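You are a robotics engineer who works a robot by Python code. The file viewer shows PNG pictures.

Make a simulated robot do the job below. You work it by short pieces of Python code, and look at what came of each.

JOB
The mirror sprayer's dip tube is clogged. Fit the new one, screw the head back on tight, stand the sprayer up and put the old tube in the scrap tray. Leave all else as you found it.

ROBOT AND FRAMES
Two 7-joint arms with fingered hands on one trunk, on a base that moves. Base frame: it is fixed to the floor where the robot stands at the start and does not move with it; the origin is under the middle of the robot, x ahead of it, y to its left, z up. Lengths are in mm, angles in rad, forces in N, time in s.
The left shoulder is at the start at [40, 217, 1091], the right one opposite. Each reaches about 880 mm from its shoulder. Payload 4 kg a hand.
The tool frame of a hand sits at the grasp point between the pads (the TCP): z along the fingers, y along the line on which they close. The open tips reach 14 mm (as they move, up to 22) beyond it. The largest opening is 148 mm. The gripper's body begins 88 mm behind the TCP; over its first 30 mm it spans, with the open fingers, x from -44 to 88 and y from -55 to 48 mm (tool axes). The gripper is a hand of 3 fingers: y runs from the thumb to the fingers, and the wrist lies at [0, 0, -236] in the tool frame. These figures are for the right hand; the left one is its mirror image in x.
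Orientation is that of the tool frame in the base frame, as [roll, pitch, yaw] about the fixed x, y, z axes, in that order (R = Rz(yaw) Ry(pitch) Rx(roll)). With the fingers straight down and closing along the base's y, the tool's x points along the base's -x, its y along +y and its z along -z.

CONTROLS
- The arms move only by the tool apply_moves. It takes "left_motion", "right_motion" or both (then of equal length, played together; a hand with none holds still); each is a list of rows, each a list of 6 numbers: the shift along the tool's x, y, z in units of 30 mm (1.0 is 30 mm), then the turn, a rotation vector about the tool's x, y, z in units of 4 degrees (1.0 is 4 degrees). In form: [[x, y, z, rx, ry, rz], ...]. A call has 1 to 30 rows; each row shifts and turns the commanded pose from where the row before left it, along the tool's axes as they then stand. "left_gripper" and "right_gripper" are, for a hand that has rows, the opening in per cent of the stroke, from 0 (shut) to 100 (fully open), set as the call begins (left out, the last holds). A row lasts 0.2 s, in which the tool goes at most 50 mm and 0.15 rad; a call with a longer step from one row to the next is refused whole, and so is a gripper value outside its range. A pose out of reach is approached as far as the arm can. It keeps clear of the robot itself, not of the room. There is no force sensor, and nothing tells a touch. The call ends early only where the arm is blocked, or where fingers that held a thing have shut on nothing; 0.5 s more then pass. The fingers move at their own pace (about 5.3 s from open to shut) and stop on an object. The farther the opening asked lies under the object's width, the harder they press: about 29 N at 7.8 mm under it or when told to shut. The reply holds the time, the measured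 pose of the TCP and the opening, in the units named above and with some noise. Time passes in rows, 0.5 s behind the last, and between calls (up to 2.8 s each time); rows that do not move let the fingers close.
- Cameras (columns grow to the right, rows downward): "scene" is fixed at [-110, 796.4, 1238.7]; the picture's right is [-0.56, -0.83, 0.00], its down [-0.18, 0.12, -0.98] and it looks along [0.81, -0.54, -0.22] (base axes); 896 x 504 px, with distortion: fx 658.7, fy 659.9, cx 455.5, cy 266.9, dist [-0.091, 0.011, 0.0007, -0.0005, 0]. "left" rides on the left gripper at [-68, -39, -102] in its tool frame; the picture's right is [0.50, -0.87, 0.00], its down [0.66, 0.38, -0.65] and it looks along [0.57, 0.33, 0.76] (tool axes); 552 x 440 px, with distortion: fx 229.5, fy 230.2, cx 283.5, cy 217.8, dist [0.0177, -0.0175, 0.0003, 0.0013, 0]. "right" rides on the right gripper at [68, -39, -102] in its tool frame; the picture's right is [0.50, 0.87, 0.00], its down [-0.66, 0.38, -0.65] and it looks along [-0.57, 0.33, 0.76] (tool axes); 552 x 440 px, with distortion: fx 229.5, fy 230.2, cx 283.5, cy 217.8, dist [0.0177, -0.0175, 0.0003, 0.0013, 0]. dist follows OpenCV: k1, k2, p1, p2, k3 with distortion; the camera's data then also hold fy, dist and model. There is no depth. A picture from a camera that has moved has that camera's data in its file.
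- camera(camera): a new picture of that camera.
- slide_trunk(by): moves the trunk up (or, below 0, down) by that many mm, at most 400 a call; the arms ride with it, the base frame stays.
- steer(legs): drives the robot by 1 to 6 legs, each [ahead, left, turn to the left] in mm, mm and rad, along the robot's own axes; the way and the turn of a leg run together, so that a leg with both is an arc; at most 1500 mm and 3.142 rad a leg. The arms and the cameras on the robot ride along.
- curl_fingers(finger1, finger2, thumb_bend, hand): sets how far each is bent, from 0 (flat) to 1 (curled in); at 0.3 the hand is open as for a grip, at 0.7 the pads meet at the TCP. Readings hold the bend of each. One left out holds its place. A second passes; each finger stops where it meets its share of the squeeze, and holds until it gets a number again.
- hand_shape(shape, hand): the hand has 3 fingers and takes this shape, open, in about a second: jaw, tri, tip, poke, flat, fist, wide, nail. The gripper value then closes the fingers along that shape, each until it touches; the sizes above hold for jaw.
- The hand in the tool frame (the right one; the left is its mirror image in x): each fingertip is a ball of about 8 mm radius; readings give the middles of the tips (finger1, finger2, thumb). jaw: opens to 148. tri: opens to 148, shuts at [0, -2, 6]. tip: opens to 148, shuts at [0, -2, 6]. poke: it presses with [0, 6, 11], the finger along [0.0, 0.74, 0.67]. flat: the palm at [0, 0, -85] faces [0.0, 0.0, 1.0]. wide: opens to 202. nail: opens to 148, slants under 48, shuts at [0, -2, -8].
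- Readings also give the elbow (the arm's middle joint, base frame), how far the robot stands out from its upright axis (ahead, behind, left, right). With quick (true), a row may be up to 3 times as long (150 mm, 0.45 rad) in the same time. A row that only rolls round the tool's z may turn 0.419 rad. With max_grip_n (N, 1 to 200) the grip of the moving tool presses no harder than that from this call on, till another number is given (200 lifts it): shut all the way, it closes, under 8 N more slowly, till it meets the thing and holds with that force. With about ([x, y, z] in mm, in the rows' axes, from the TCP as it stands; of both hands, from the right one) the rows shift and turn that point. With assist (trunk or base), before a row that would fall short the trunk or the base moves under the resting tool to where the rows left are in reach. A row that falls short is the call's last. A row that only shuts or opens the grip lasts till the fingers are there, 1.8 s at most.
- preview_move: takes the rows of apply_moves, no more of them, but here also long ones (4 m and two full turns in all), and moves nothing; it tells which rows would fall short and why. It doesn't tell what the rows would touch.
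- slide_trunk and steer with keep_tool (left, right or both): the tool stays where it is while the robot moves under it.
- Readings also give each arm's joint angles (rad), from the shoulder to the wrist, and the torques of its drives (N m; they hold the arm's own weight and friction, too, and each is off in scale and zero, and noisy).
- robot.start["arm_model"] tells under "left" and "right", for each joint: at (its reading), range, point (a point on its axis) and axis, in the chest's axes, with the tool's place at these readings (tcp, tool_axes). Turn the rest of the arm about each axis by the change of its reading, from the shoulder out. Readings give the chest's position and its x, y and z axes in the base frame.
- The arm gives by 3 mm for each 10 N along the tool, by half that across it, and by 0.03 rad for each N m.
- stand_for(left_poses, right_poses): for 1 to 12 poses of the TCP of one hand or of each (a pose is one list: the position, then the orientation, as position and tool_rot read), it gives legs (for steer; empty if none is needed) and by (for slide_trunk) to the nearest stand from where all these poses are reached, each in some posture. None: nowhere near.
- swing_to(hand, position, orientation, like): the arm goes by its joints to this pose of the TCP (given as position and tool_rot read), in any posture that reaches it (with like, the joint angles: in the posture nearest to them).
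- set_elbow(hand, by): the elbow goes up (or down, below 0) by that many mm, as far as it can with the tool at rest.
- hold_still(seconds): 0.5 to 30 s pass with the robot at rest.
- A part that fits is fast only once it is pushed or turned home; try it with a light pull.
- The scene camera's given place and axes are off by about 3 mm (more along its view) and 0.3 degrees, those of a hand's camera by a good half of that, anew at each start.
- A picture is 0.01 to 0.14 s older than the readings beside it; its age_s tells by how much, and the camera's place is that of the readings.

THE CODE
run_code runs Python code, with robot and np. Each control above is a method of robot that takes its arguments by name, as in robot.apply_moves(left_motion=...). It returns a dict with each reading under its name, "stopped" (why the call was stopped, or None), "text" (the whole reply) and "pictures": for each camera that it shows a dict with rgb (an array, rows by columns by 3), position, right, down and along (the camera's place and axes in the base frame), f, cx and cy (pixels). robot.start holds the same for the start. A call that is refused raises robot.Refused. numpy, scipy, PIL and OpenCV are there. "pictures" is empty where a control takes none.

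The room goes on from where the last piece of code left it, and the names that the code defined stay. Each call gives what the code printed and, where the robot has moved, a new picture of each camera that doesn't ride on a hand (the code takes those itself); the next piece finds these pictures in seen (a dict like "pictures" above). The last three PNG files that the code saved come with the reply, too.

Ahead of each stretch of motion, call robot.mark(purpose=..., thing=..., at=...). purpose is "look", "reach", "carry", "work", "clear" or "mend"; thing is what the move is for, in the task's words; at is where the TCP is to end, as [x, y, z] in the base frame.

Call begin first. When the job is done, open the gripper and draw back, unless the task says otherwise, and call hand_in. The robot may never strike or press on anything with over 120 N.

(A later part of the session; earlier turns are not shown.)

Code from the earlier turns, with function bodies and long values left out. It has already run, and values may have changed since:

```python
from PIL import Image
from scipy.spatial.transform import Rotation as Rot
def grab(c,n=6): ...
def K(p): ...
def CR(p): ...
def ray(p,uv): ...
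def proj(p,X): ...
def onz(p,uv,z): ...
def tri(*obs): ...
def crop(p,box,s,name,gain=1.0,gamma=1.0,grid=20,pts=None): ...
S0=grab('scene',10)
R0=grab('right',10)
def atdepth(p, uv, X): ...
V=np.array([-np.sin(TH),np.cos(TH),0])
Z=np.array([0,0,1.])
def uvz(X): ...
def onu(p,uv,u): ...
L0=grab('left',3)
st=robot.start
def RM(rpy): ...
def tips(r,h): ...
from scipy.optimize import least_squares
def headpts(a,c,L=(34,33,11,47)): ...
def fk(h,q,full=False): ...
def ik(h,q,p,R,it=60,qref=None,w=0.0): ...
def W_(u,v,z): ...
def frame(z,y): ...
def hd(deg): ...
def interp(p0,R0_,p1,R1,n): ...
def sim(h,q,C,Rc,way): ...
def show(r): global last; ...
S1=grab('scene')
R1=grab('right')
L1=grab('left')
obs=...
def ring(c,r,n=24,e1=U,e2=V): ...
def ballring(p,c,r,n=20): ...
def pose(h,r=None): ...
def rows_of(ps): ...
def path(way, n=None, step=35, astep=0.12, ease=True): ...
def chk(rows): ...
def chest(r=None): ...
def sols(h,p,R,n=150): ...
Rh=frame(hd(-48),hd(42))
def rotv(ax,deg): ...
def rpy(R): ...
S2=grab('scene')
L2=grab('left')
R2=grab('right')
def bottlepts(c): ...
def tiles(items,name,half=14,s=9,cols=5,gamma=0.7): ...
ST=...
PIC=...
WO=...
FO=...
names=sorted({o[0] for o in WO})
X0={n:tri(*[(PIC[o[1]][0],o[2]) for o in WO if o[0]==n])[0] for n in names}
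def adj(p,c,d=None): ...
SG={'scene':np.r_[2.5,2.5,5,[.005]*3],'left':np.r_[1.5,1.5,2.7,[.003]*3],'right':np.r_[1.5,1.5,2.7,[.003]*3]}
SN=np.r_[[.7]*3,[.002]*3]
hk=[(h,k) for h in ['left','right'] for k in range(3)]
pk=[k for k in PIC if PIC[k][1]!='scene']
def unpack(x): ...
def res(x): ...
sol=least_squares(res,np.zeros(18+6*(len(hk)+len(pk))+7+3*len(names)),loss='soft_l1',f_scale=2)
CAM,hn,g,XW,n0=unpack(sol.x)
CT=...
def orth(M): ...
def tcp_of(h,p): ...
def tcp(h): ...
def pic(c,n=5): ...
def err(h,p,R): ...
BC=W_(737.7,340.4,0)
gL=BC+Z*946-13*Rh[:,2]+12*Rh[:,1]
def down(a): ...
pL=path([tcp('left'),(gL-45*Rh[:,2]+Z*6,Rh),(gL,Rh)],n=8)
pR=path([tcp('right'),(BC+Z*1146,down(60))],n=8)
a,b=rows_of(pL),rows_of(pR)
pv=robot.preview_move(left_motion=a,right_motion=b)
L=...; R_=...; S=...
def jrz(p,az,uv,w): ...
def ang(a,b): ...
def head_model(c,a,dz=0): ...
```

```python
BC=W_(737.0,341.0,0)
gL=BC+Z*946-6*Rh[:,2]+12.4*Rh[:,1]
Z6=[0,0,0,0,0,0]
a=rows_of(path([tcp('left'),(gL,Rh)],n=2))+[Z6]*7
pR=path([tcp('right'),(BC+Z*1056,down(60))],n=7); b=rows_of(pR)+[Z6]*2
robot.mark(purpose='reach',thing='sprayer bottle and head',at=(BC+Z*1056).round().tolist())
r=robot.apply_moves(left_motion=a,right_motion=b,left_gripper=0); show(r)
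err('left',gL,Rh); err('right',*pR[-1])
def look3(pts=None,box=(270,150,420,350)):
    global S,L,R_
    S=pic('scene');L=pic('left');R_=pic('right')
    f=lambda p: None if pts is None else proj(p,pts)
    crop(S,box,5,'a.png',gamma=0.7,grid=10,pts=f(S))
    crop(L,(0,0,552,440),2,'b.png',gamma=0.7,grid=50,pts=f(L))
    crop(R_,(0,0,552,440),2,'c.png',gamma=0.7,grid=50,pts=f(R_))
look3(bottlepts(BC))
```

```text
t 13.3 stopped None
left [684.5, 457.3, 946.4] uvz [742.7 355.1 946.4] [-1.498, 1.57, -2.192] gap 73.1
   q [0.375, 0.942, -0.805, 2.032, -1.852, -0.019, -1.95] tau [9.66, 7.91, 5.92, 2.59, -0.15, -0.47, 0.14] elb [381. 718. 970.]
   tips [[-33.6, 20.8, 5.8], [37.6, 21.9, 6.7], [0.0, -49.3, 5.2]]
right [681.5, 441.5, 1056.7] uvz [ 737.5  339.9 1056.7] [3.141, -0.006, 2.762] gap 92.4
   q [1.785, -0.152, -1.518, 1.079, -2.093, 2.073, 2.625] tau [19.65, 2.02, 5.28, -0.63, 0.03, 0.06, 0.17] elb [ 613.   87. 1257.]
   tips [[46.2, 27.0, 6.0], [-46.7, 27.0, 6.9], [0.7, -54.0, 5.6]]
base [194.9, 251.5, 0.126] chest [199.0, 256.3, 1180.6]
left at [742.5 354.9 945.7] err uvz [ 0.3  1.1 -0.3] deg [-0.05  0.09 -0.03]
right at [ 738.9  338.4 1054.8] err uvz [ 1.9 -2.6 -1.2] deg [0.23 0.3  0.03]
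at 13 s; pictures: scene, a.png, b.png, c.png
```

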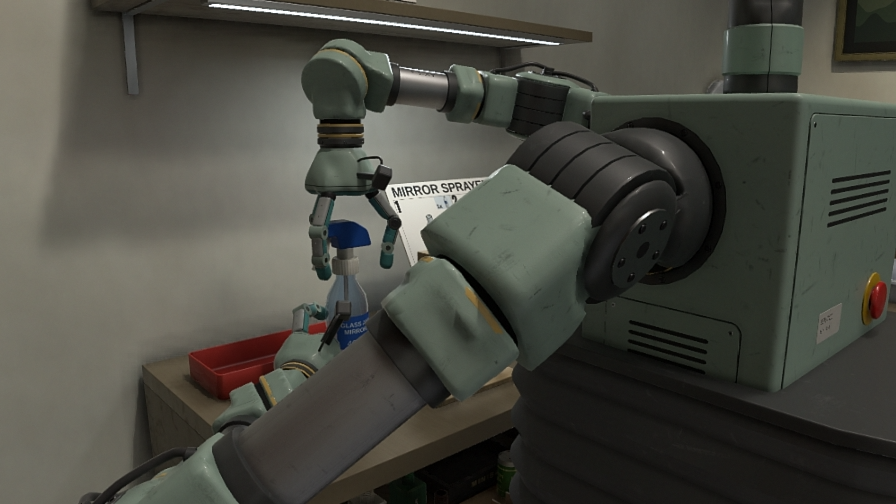

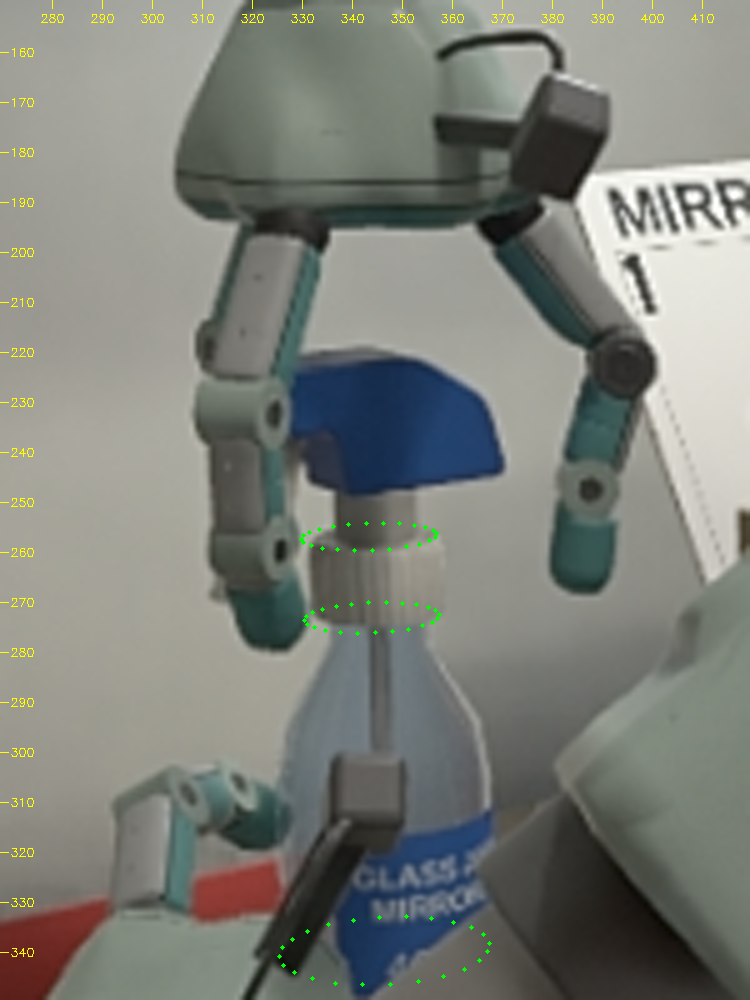

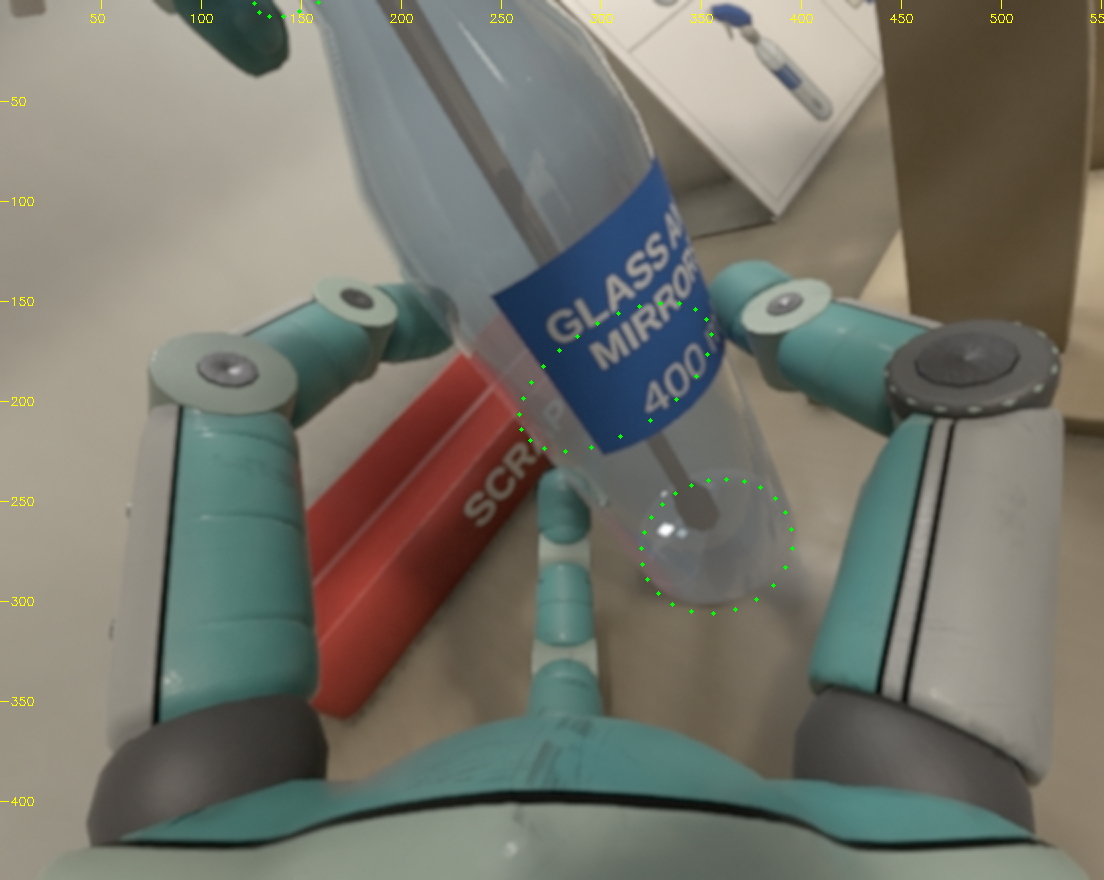

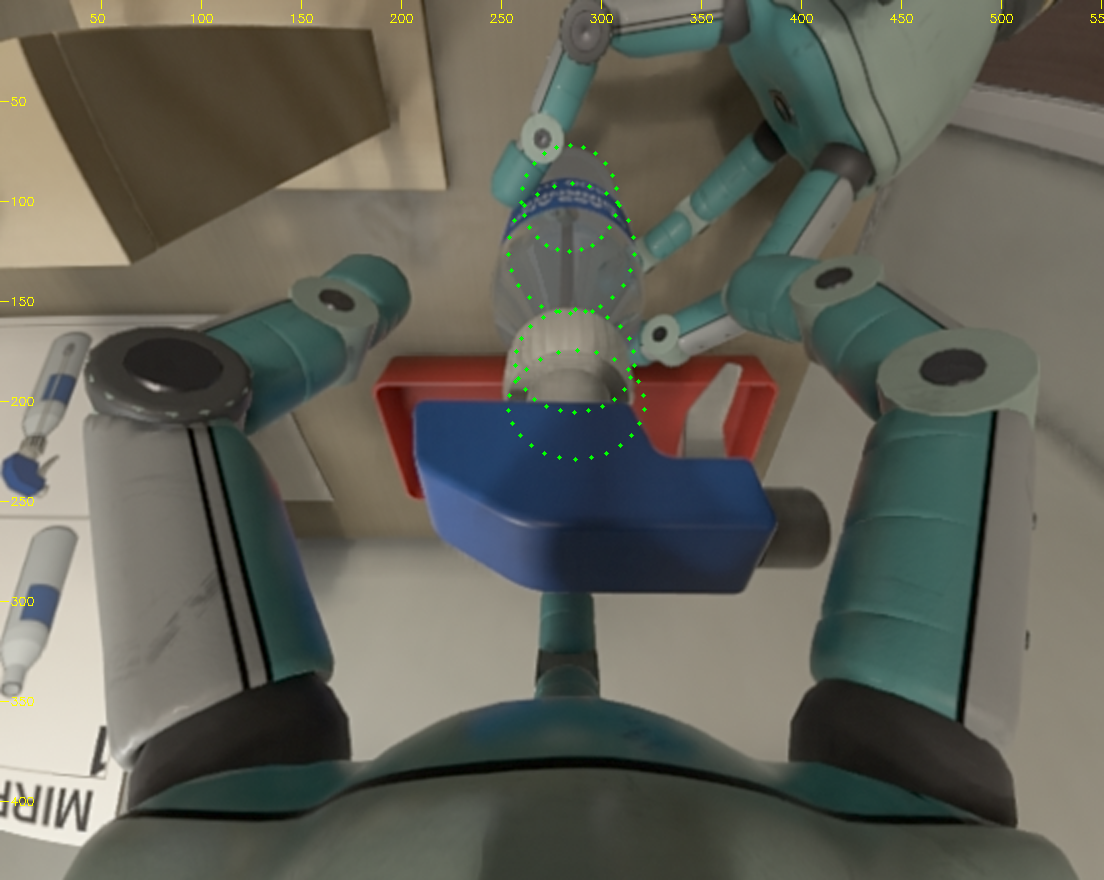

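```python
def toolpts(p,X): P_,R=p['tcp']; return np.atleast_2d(X)@R.T+P_
ex,ey=np.array([1.,0,0]),np.array([0,1.,0])
pts=toolpts(R_,np.vstack([ring([0,0,z],17.8,36,ex,ey) for z in (-5,17)]))
crop(R_,(200,130,420,300),5,'a.png',gamma=0.7,grid=10,pts=proj(R_,pts))
R4=R_;L4=L;S4=S
```

```text
at 13 s; pictures: a.png
```

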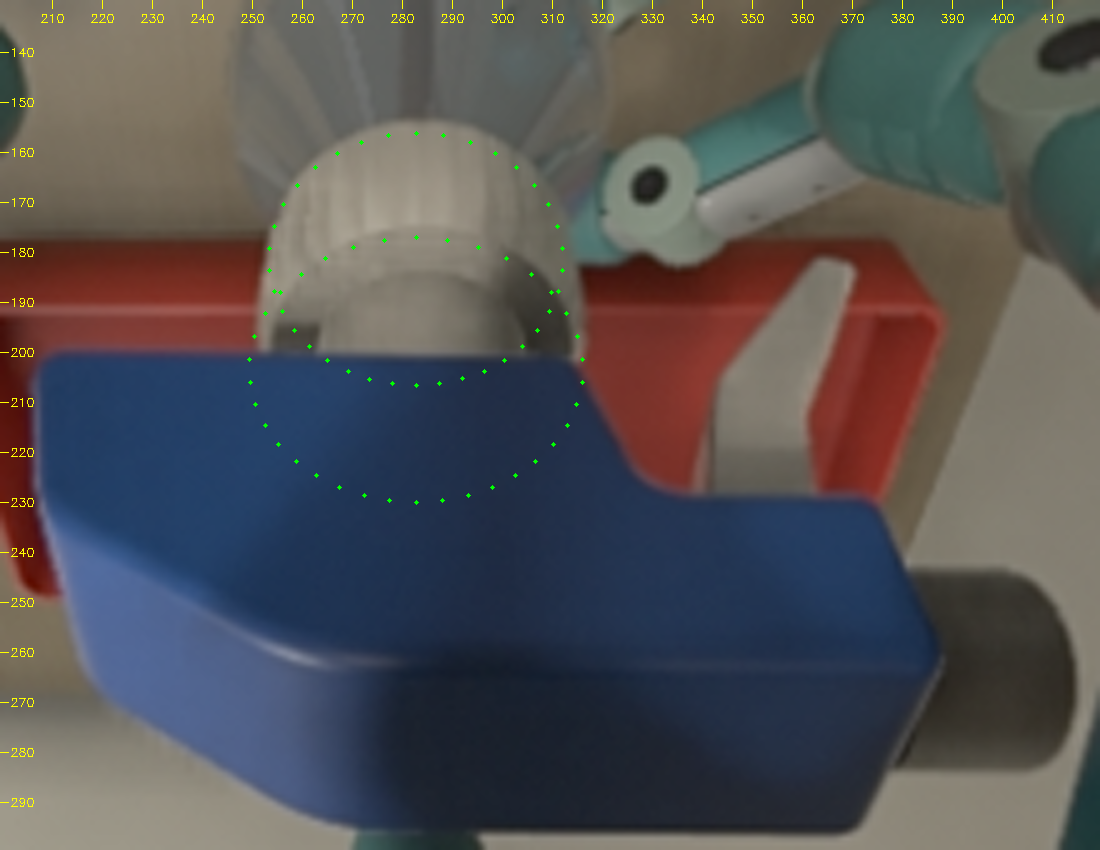

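```python
CMD={'right':(W_(737.7,340.25,1056.15),down(60)),'left':(W_(742.5,354.6,946),Rh)}
def go(left=None,right=None,pad=0,quiet=False,**kw):
    rw={}
    for h,ps in (('left',left),('right',right)):
        if ps is not None: rw[h]=rows_of(ps)
    n=max(len(v) for v in rw.values())+pad
    for h in rw: kw[h+'_motion']=rw[h]+[Z6]*(n-len(rw[h]))
    r=robot.apply_moves(**kw)
    for h,ps in (('left',left),('right',right)):
        if ps is not None: CMD[h]=ps[-1]
    show(r)
    for h in CMD:
        p,R=pose(h); p2,R2_=tcp(h)
        print(h,'dev',uvz((p+p2)/2-CMD[h][0]).round(1),np.degrees(uvz(Rot.from_matrix(orth(R+R2_)@CMD[h][1].T).as_rotvec())).round(2))
    extra=[l for l in r['text'].split('\n') if not l.startswith(('left_','right_','clock','trunk','robot x','stands','chest'))]
    if extra: print('!!',extra)
    return r
def twist(deg,dz,n,dxy=(0,0)):
    p,R=CMD['right']; w=np.ones(n)
    if n>=4: w[0]=w[-1]=0.5
    t=np.r_[0,np.cumsum(w)]/w.sum()
    return [(p+W_(dxy[0],dxy[1],dz)*x,rotv(Z,deg*x)@R) for x in t]
robot.mark(purpose='reach',thing='sprayer head',at=W_(736.4,340.6,1056).round().tolist())
r=go(right=twist(0,0,1,(-1.3,0.4)),pad=11,right_gripper=0)
R5=pic('right');L5=pic('left');S5=pic('scene')
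crop(R5,(0,0,552,440),2,'c0.png',gamma=0.7,grid=50)
if 30<r['right_finger_gap']<40:
    robot.mark(purpose='work',thing='sprayer head',at=CMD['right'][0].round().tolist())
    r=go(right=twist(45,0.4,5))
    look3()
    Image.fromarray(np.vstack([np.hstack([R5['rgb'],L5['rgb']]),np.hstack([R_['rgb'],L['rgb']])]).astype(np.uint8)).save('b.png')
```

```text
t 16.9 stopped None
left [684.7, 457.4, 946.8] uvz [742.9 355.2 946.8] [-1.441, 1.564, -2.133] gap 59.3
   q [0.368, 0.937, -0.791, 2.033, -1.852, -0.01, -1.953] tau [7.9, 8.81, 5.3, 1.19, -0.28, 0.05, -0.04] elb [377. 719. 972.]
   tips [[-9.7, 14.0, 1.9], [13.6, 14.5, 2.1], [-0.6, -51.4, 4.5]]
right [681.9, 442.0, 1055.8] uvz [ 737.9  340.3 1055.8] [3.133, -0.007, 2.759] gap 35.3
   q [1.78, -0.148, -1.513, 1.093, -2.096, 2.066, 2.642] tau [21.45, 2.27, 6.06, -0.83, 0.12, 0.36, 0.04] elb [ 617.   86. 1256.]
   tips [[17.1, 10.8, 5.4], [-17.6, 10.7, 5.5], [0.0, -27.1, 3.6]]
base [194.8, 251.5, 0.126] chest [199.0, 256.3, 1180.6]
right dev [ 1.2 -0.5 -0.5] [ 0.53  0.09 -0.1 ]
left dev [0.3 0.5 0.5] [-0.26  0.24  0.11]
!! ["right joints allow a turn about the tool's z of: [0.698, -5.585]"]
t 18.3 stopped None
left [684.6, 457.1, 948.2] uvz [742.8 354.9 948.2] [-1.401, 1.561, -2.092] gap 58.8
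   q [0.367, 0.935, -0.789, 2.032, -1.852, -0.009, -1.953] tau [7.91, 8.92, 4.71, 1.37, -0.36, 0.02, -0.01] elb [377. 719. 970.]
   tips [[-9.7, 14.0, 1.9], [13.6, 14.5, 2.1], [-0.6, -51.4, 4.5]]
right [679.6, 441.1, 1056.6] uvz [ 735.5  339.7 1056.6] [3.131, -0.002, -2.74] gap 35.2
   q [1.82, -0.145, -1.583, 1.098, -1.981, 1.991, 1.894] tau [20.5, 3.69, 5.7, -1.57, -0.51, -0.04, -0.01] elb [ 610.   83. 1271.]
   tips [[17.1, 10.8, 5.4], [-15.7, 11.0, 4.6], [0.0, -25.2, 3.6]]
base [194.8, 251.5, 0.126] chest [199.1, 256.1, 1180.6]
right dev [-1.1 -0.1 -0.2] [ 0.62  0.26 -0.17]
left dev [0.4 0.6 1.9] [-0.39  0.34  0.14]
!! ["right joints allow a turn about the tool's z of: [1.222, -4.887]"]
at 18 s; pictures: scene, a.png, c.png, b.png
```

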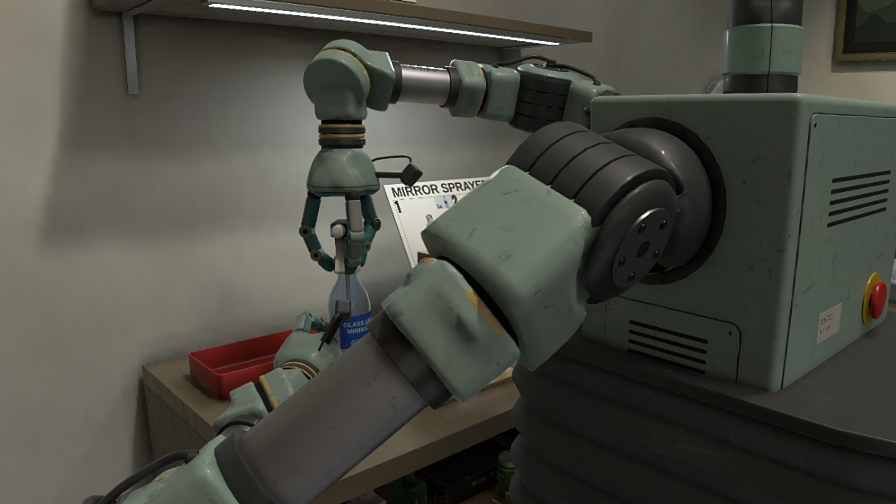

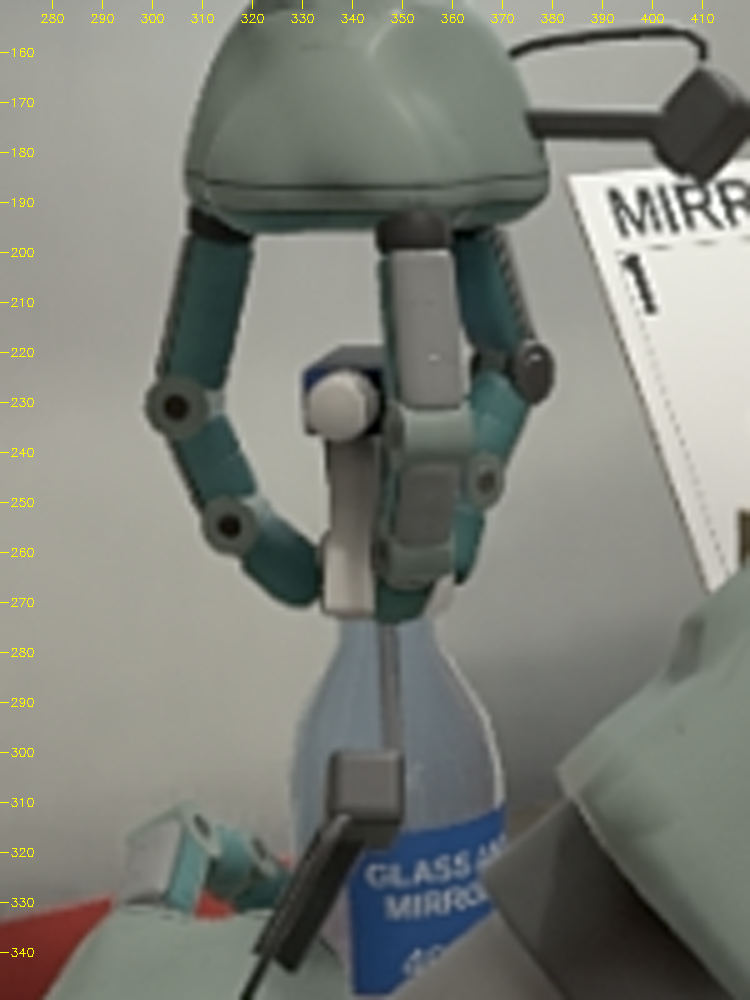

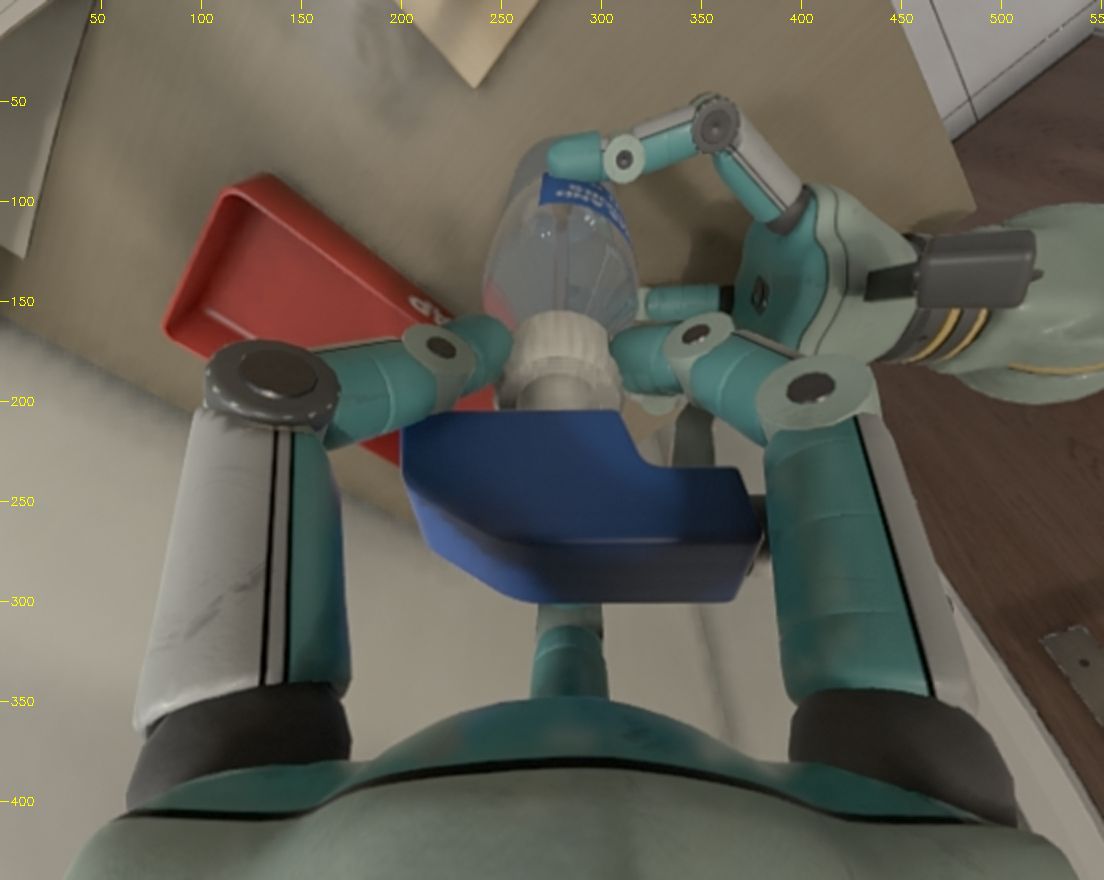

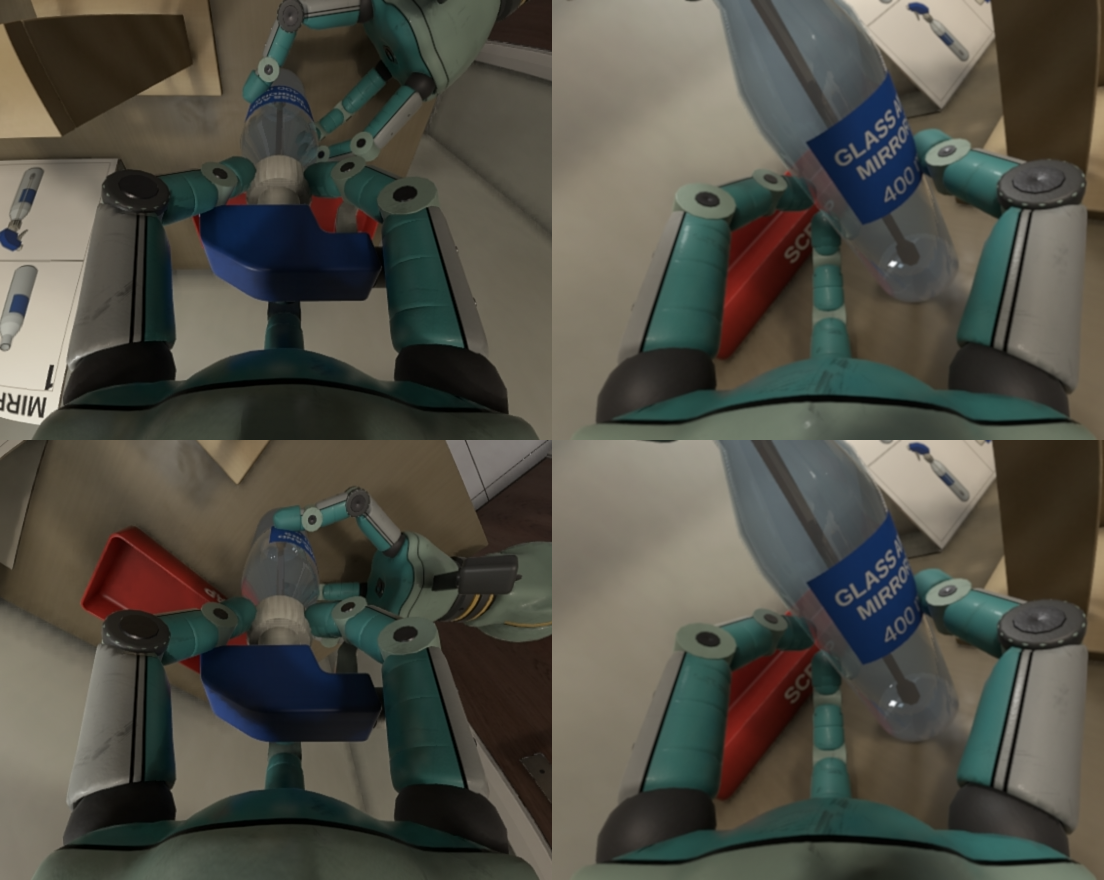

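```python
R6=R_;L6=L;S6=S
BC2=W_(734.4,338.7,0)
robot.mark(purpose='work',thing='sprayer head',at=W_(735,338.7,1058).round().tolist())
r=go(right=twist(135,1.3,8,(-1.5,-1.9)))
look3(bottlepts(BC2))
def strip(ps,box,s,name,gamma=0.7):
    ims=[]
    for p in ps: crop(p,box,s,'_t.bmp',gamma=gamma,grid=10); ims.append(np.array(Image.open('_t.bmp')))
    Image.fromarray(np.hstack(ims)).save(name)
strip([S0,S6,S],(310,210,385,325),6,'a.png')
```

```text
t 20.7 stopped None
left [685.7, 459.2, 947.8] uvz [744.1 356.8 947.8] [-1.363, 1.565, -2.054] gap 58.8
   q [0.368, 0.939, -0.791, 2.033, -1.852, -0.012, -1.951] tau [8.17, 8.02, 3.72, 2.8, -0.22, 0.41, 0.05] elb [378. 718. 972.]
   tips [[-9.7, 14.0, 1.9], [13.6, 14.5, 2.1], [-0.6, -51.4, 4.5]]
right [677.9, 439.0, 1056.8] uvz [ 733.5  337.9 1056.8] [3.129, 0.009, -0.379] gap 34.4
   q [1.909, -0.155, -1.738, 1.091, -1.766, 1.874, -0.449] tau [20.99, 2.91, 6.59, -2.82, -0.62, -0.92, 0.04] elb [ 607.   87. 1296.]
   tips [[16.3, 11.8, 4.8], [-15.7, 11.0, 4.6], [0.0, -25.2, 3.6]]
base [194.9, 251.5, 0.126] chest [199.0, 256.4, 1180.3]
right dev [-1.9 -1.3 -0.8] [-0.36  0.74  0.09]
left dev [1.5 1.6 1.4] [-0.25  0.2   0.18]
!! ["right joints allow a turn about the tool's z of: [3.84, -2.443]"]
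at 21 s; pictures: scene, b.png, c.png, a.png
```

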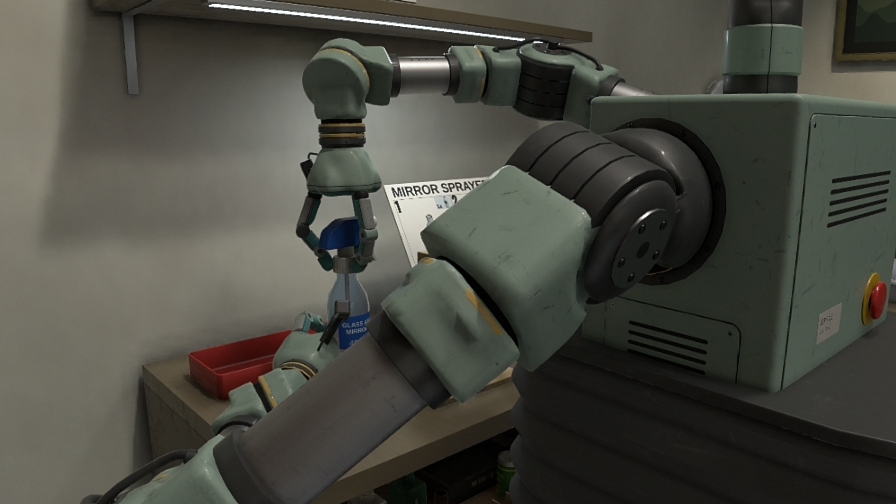

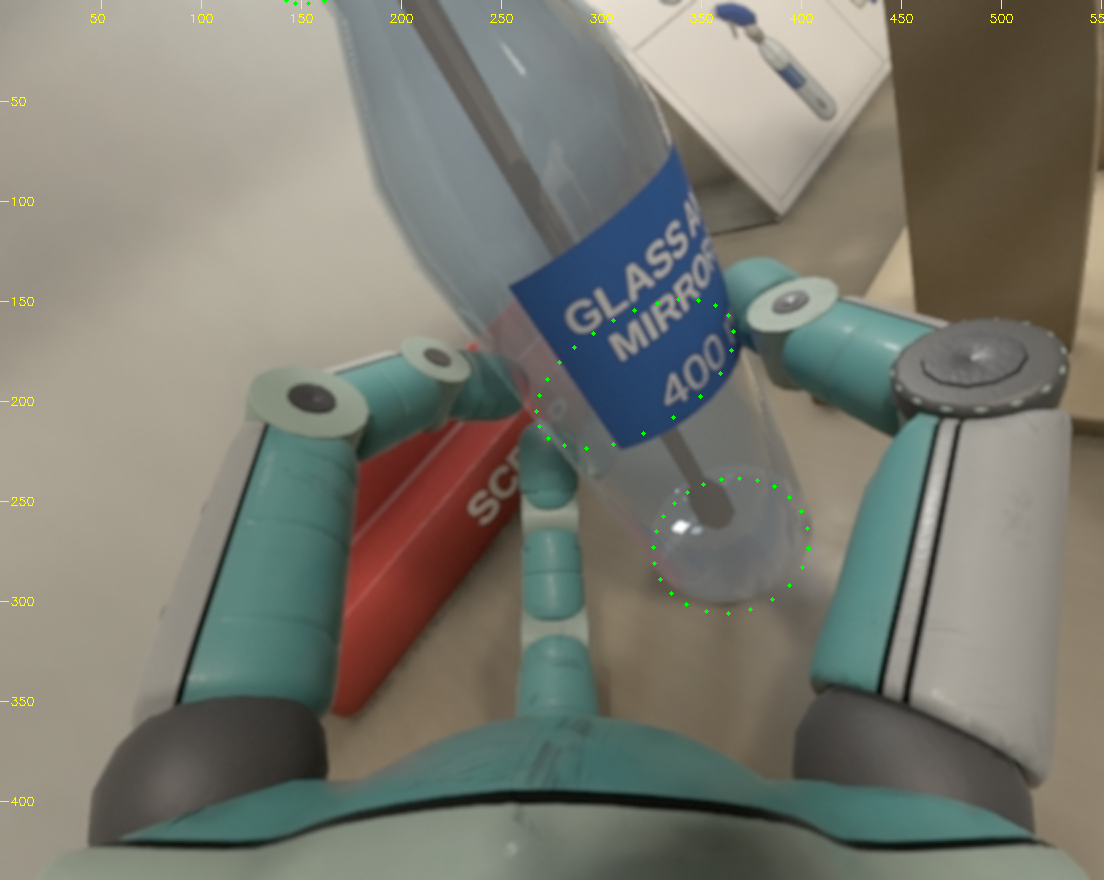

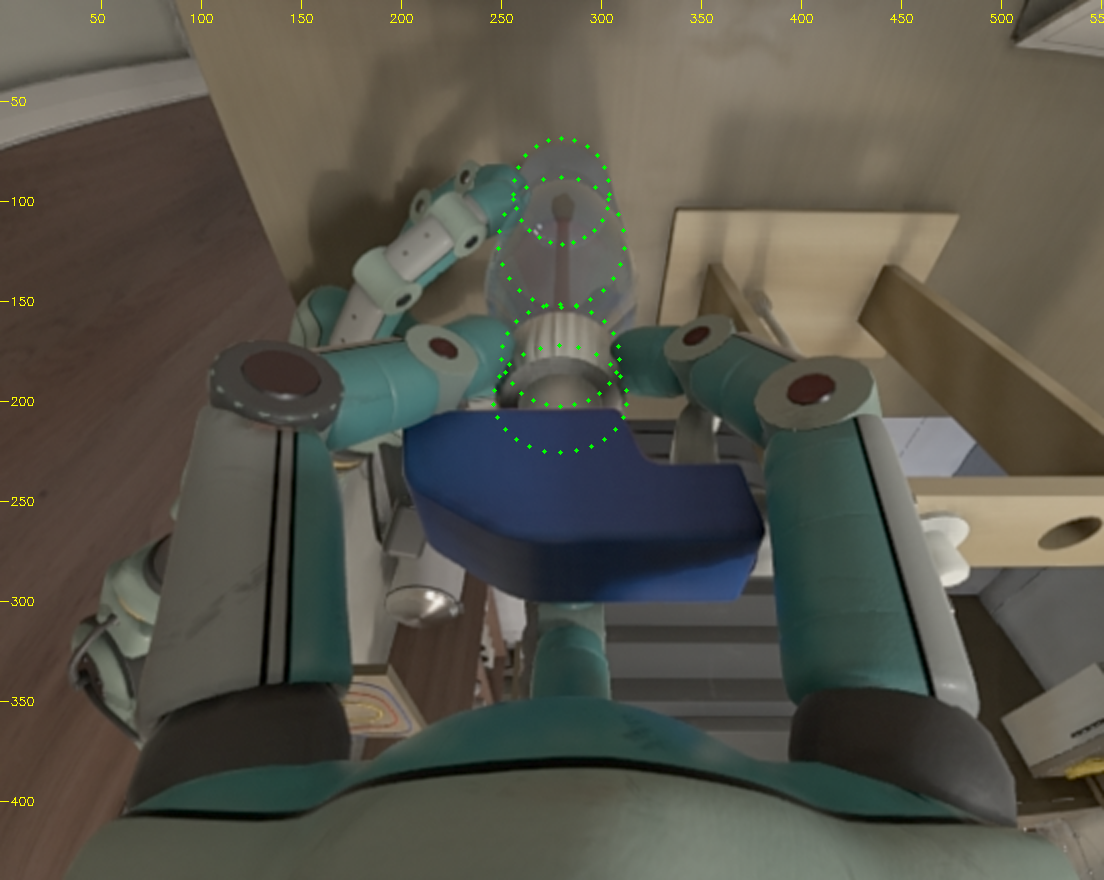

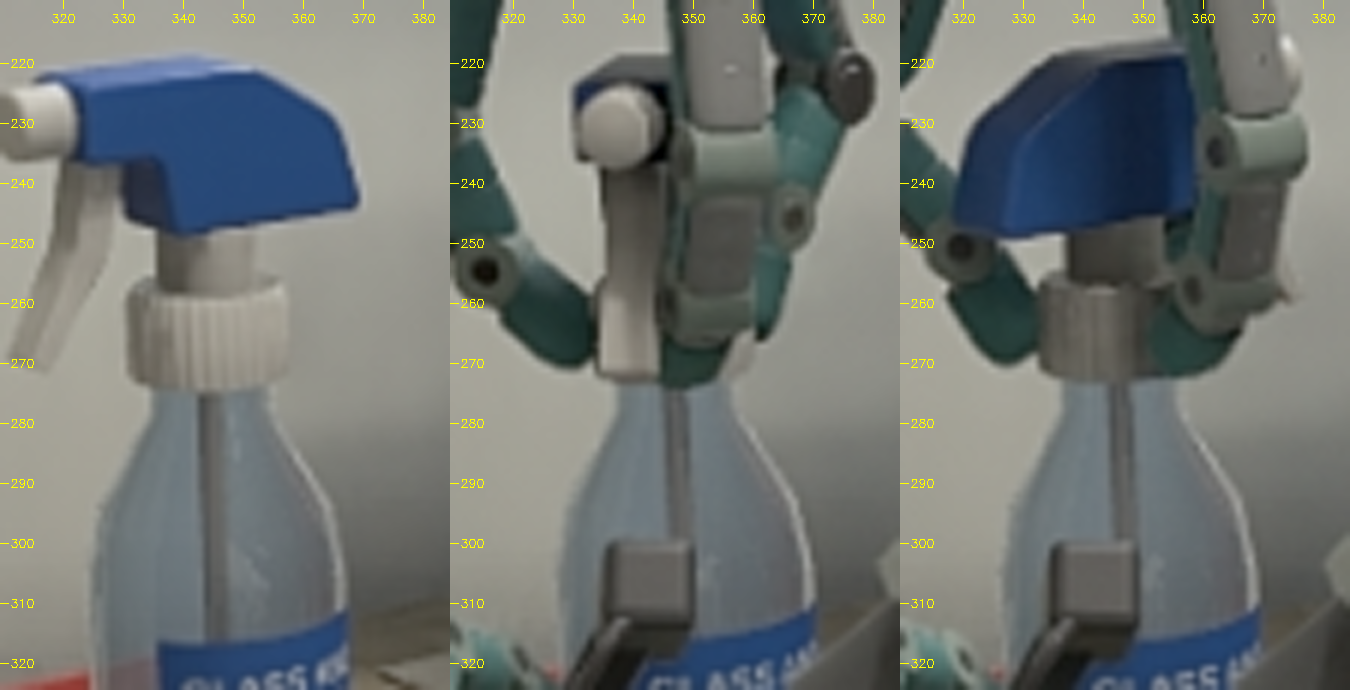

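```python
R7=R_;L7=L;S7=S
ECC=np.array([-0.5,-1.1,0])
def twist(deg,dz,n,dxy=(0,0)):
    p,R=CMD['right']; w=np.ones(n); c=p+R@ECC
    if n>=4: w[0]=w[-1]=0.5
    t=np.r_[0,np.cumsum(w)]/w.sum()
    return [(c+W_(dxy[0],dxy[1],dz)*x-rotv(Z,deg*x)@R@ECC,rotv(Z,deg*x)@R) for x in t]
robot.mark(purpose='work',thing='sprayer head',at=W_(735,339,1059).round().tolist())
r=go(right=twist(135,1.0,8))
look3()
strip([S0,S7,S],(310,210,385,325),6,'a.png')
```

```text
t 22.7 stopped None
left [682.8, 458.3, 948.3] uvz [741.1 356.3 948.3] [-1.22, 1.563, -1.916] gap 58.8
   q [0.368, 0.941, -0.792, 2.037, -1.85, -0.014, -1.95] tau [8.36, 7.69, 4.57, 1.43, -0.33, 0.31, -0.04] elb [378. 722. 971.]
   tips [[-9.7, 14.0, 1.9], [13.6, 14.5, 2.1], [-0.6, -51.4, 4.5]]
right [678.5, 442.3, 1058.7] uvz [ 734.6  341.1 1058.7] [3.139, 0.006, 1.981] gap 34.4
   q [1.948, -0.169, -1.799, 1.089, -1.681, 1.808, -2.787] tau [20.55, 1.84, 5.81, -2.38, 0.64, 0.14, -0.02] elb [ 602.   92. 1304.]
   tips [[16.3, 11.8, 4.8], [-15.7, 11.0, 4.6], [0.0, -25.2, 3.6]]
base [194.8, 251.5, 0.126] chest [199.2, 255.1, 1180.3]
right dev [-1.6 -0.6  0. ] [-0.25 -0.27  0.21]
left dev [-1.3  1.6  2.2] [-0.36  0.21 -0.06]
!! ["right joints allow a turn about the tool's z of: [5.934, -0.175]"]
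at 23 s; pictures: scene, b.png, c.png, a.png
```

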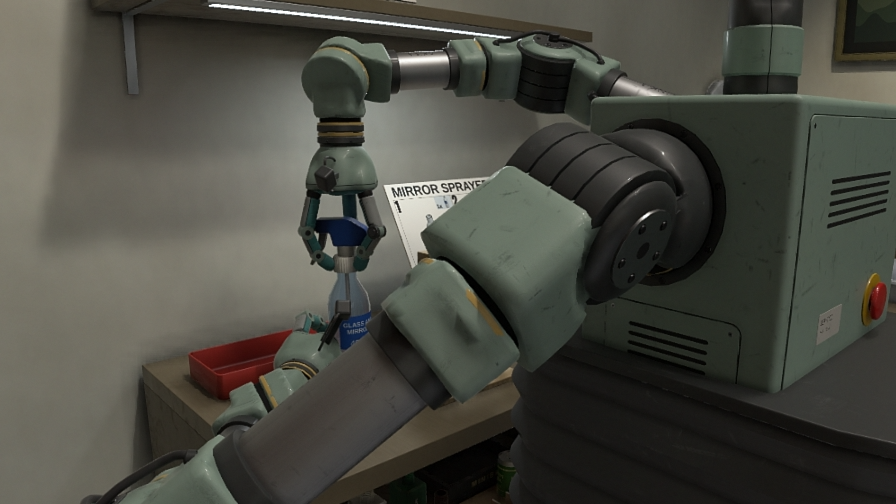

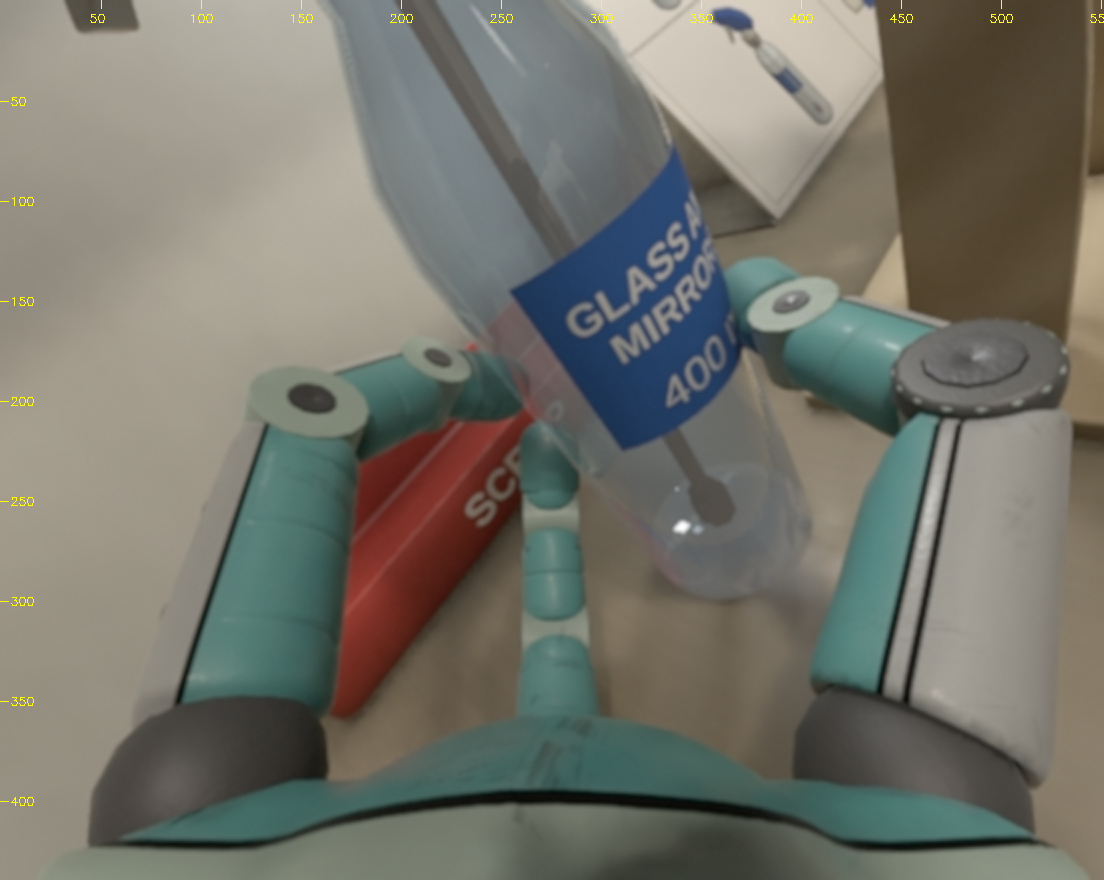

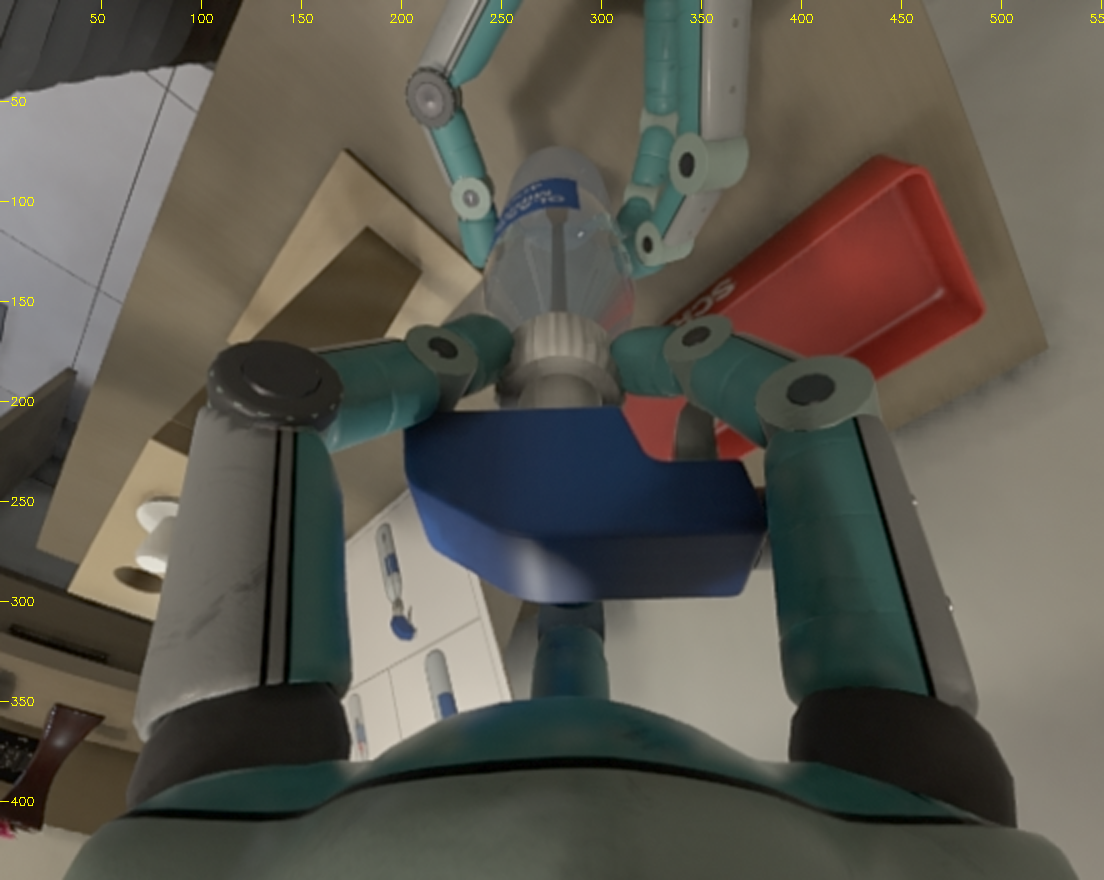

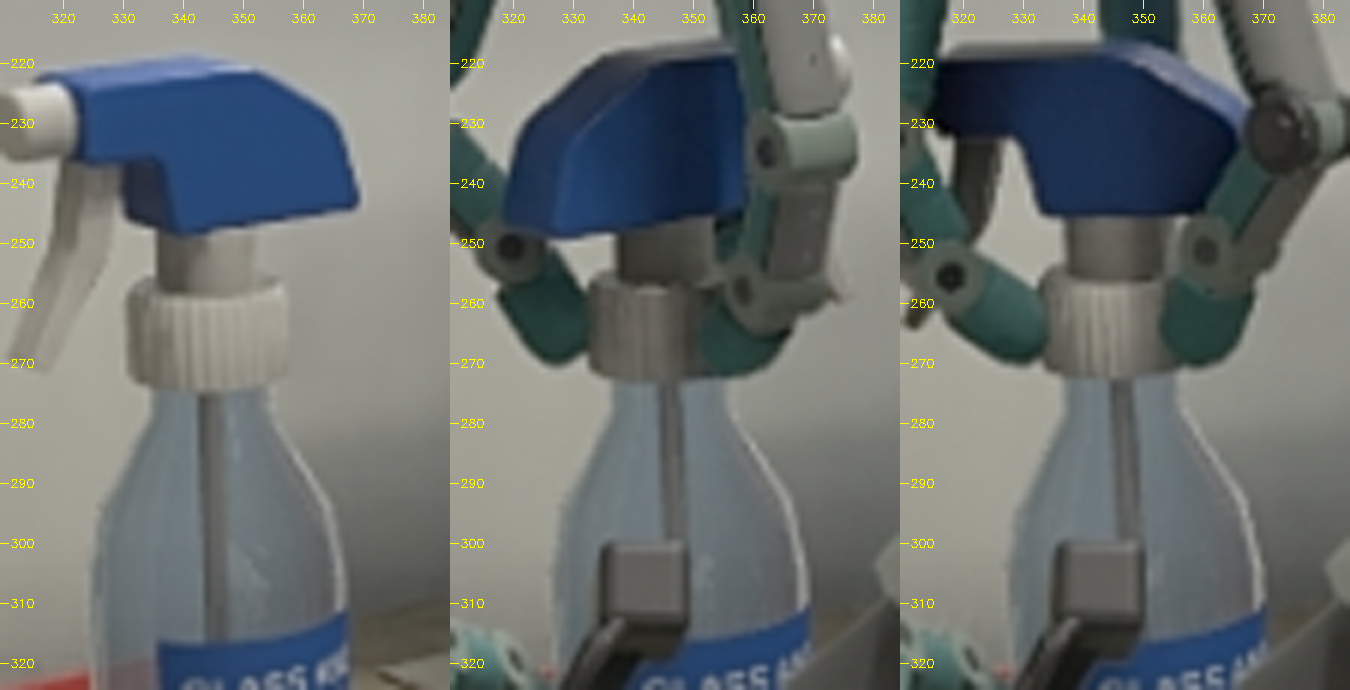

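```python
R8=R_;L8=L;S8=S
robot.mark(purpose='work',thing='sprayer head',at=W_(735,339,1060).round().tolist())
r=go(right=[CMD['right']]*2,pad=3,right_gripper=82)
look3()
```

```text
t 26.0 stopped None
left [684.1, 456.4, 948.3] uvz [742.2 354.2 948.3] [-1.545, 1.568, -2.241] gap 58.8
   q [0.372, 0.939, -0.796, 2.035, -1.852, -0.01, -1.951] tau [8.85, 9.01, 5.34, 1.57, -0.21, -0.17, 0.11] elb [377. 720. 972.]
   tips [[-9.7, 14.0, 1.9], [13.6, 14.5, 2.1], [-0.6, -51.4, 4.5]]
right [678.6, 443.6, 1058.5] uvz [ 734.9  342.4 1058.5] [-3.139, 0.001, 1.977] gap 119.9
   q [1.946, -0.173, -1.798, 1.079, -1.677, 1.812, -2.794] tau [18.24, 2.52, 4.57, -2.46, 0.01, 0.01, 0.13] elb [ 601.   96. 1301.]
   tips [[59.1, 33.5, 5.5], [-59.6, 34.4, 6.6], [-0.1, -67.9, 6.3]]
base [194.8, 251.5, 0.126] chest [198.8, 254.8, 1180.3]
right dev [-1.7  1.4  0.1] [-0.08  0.08  0.06]
left dev [-0.2 -0.   1. ] [-0.13  0.12 -0.04]
!! ["right joints allow a turn about the tool's z of: [5.934, -0.175]"]
at 26 s; pictures: scene, a.png, b.png, c.png
```

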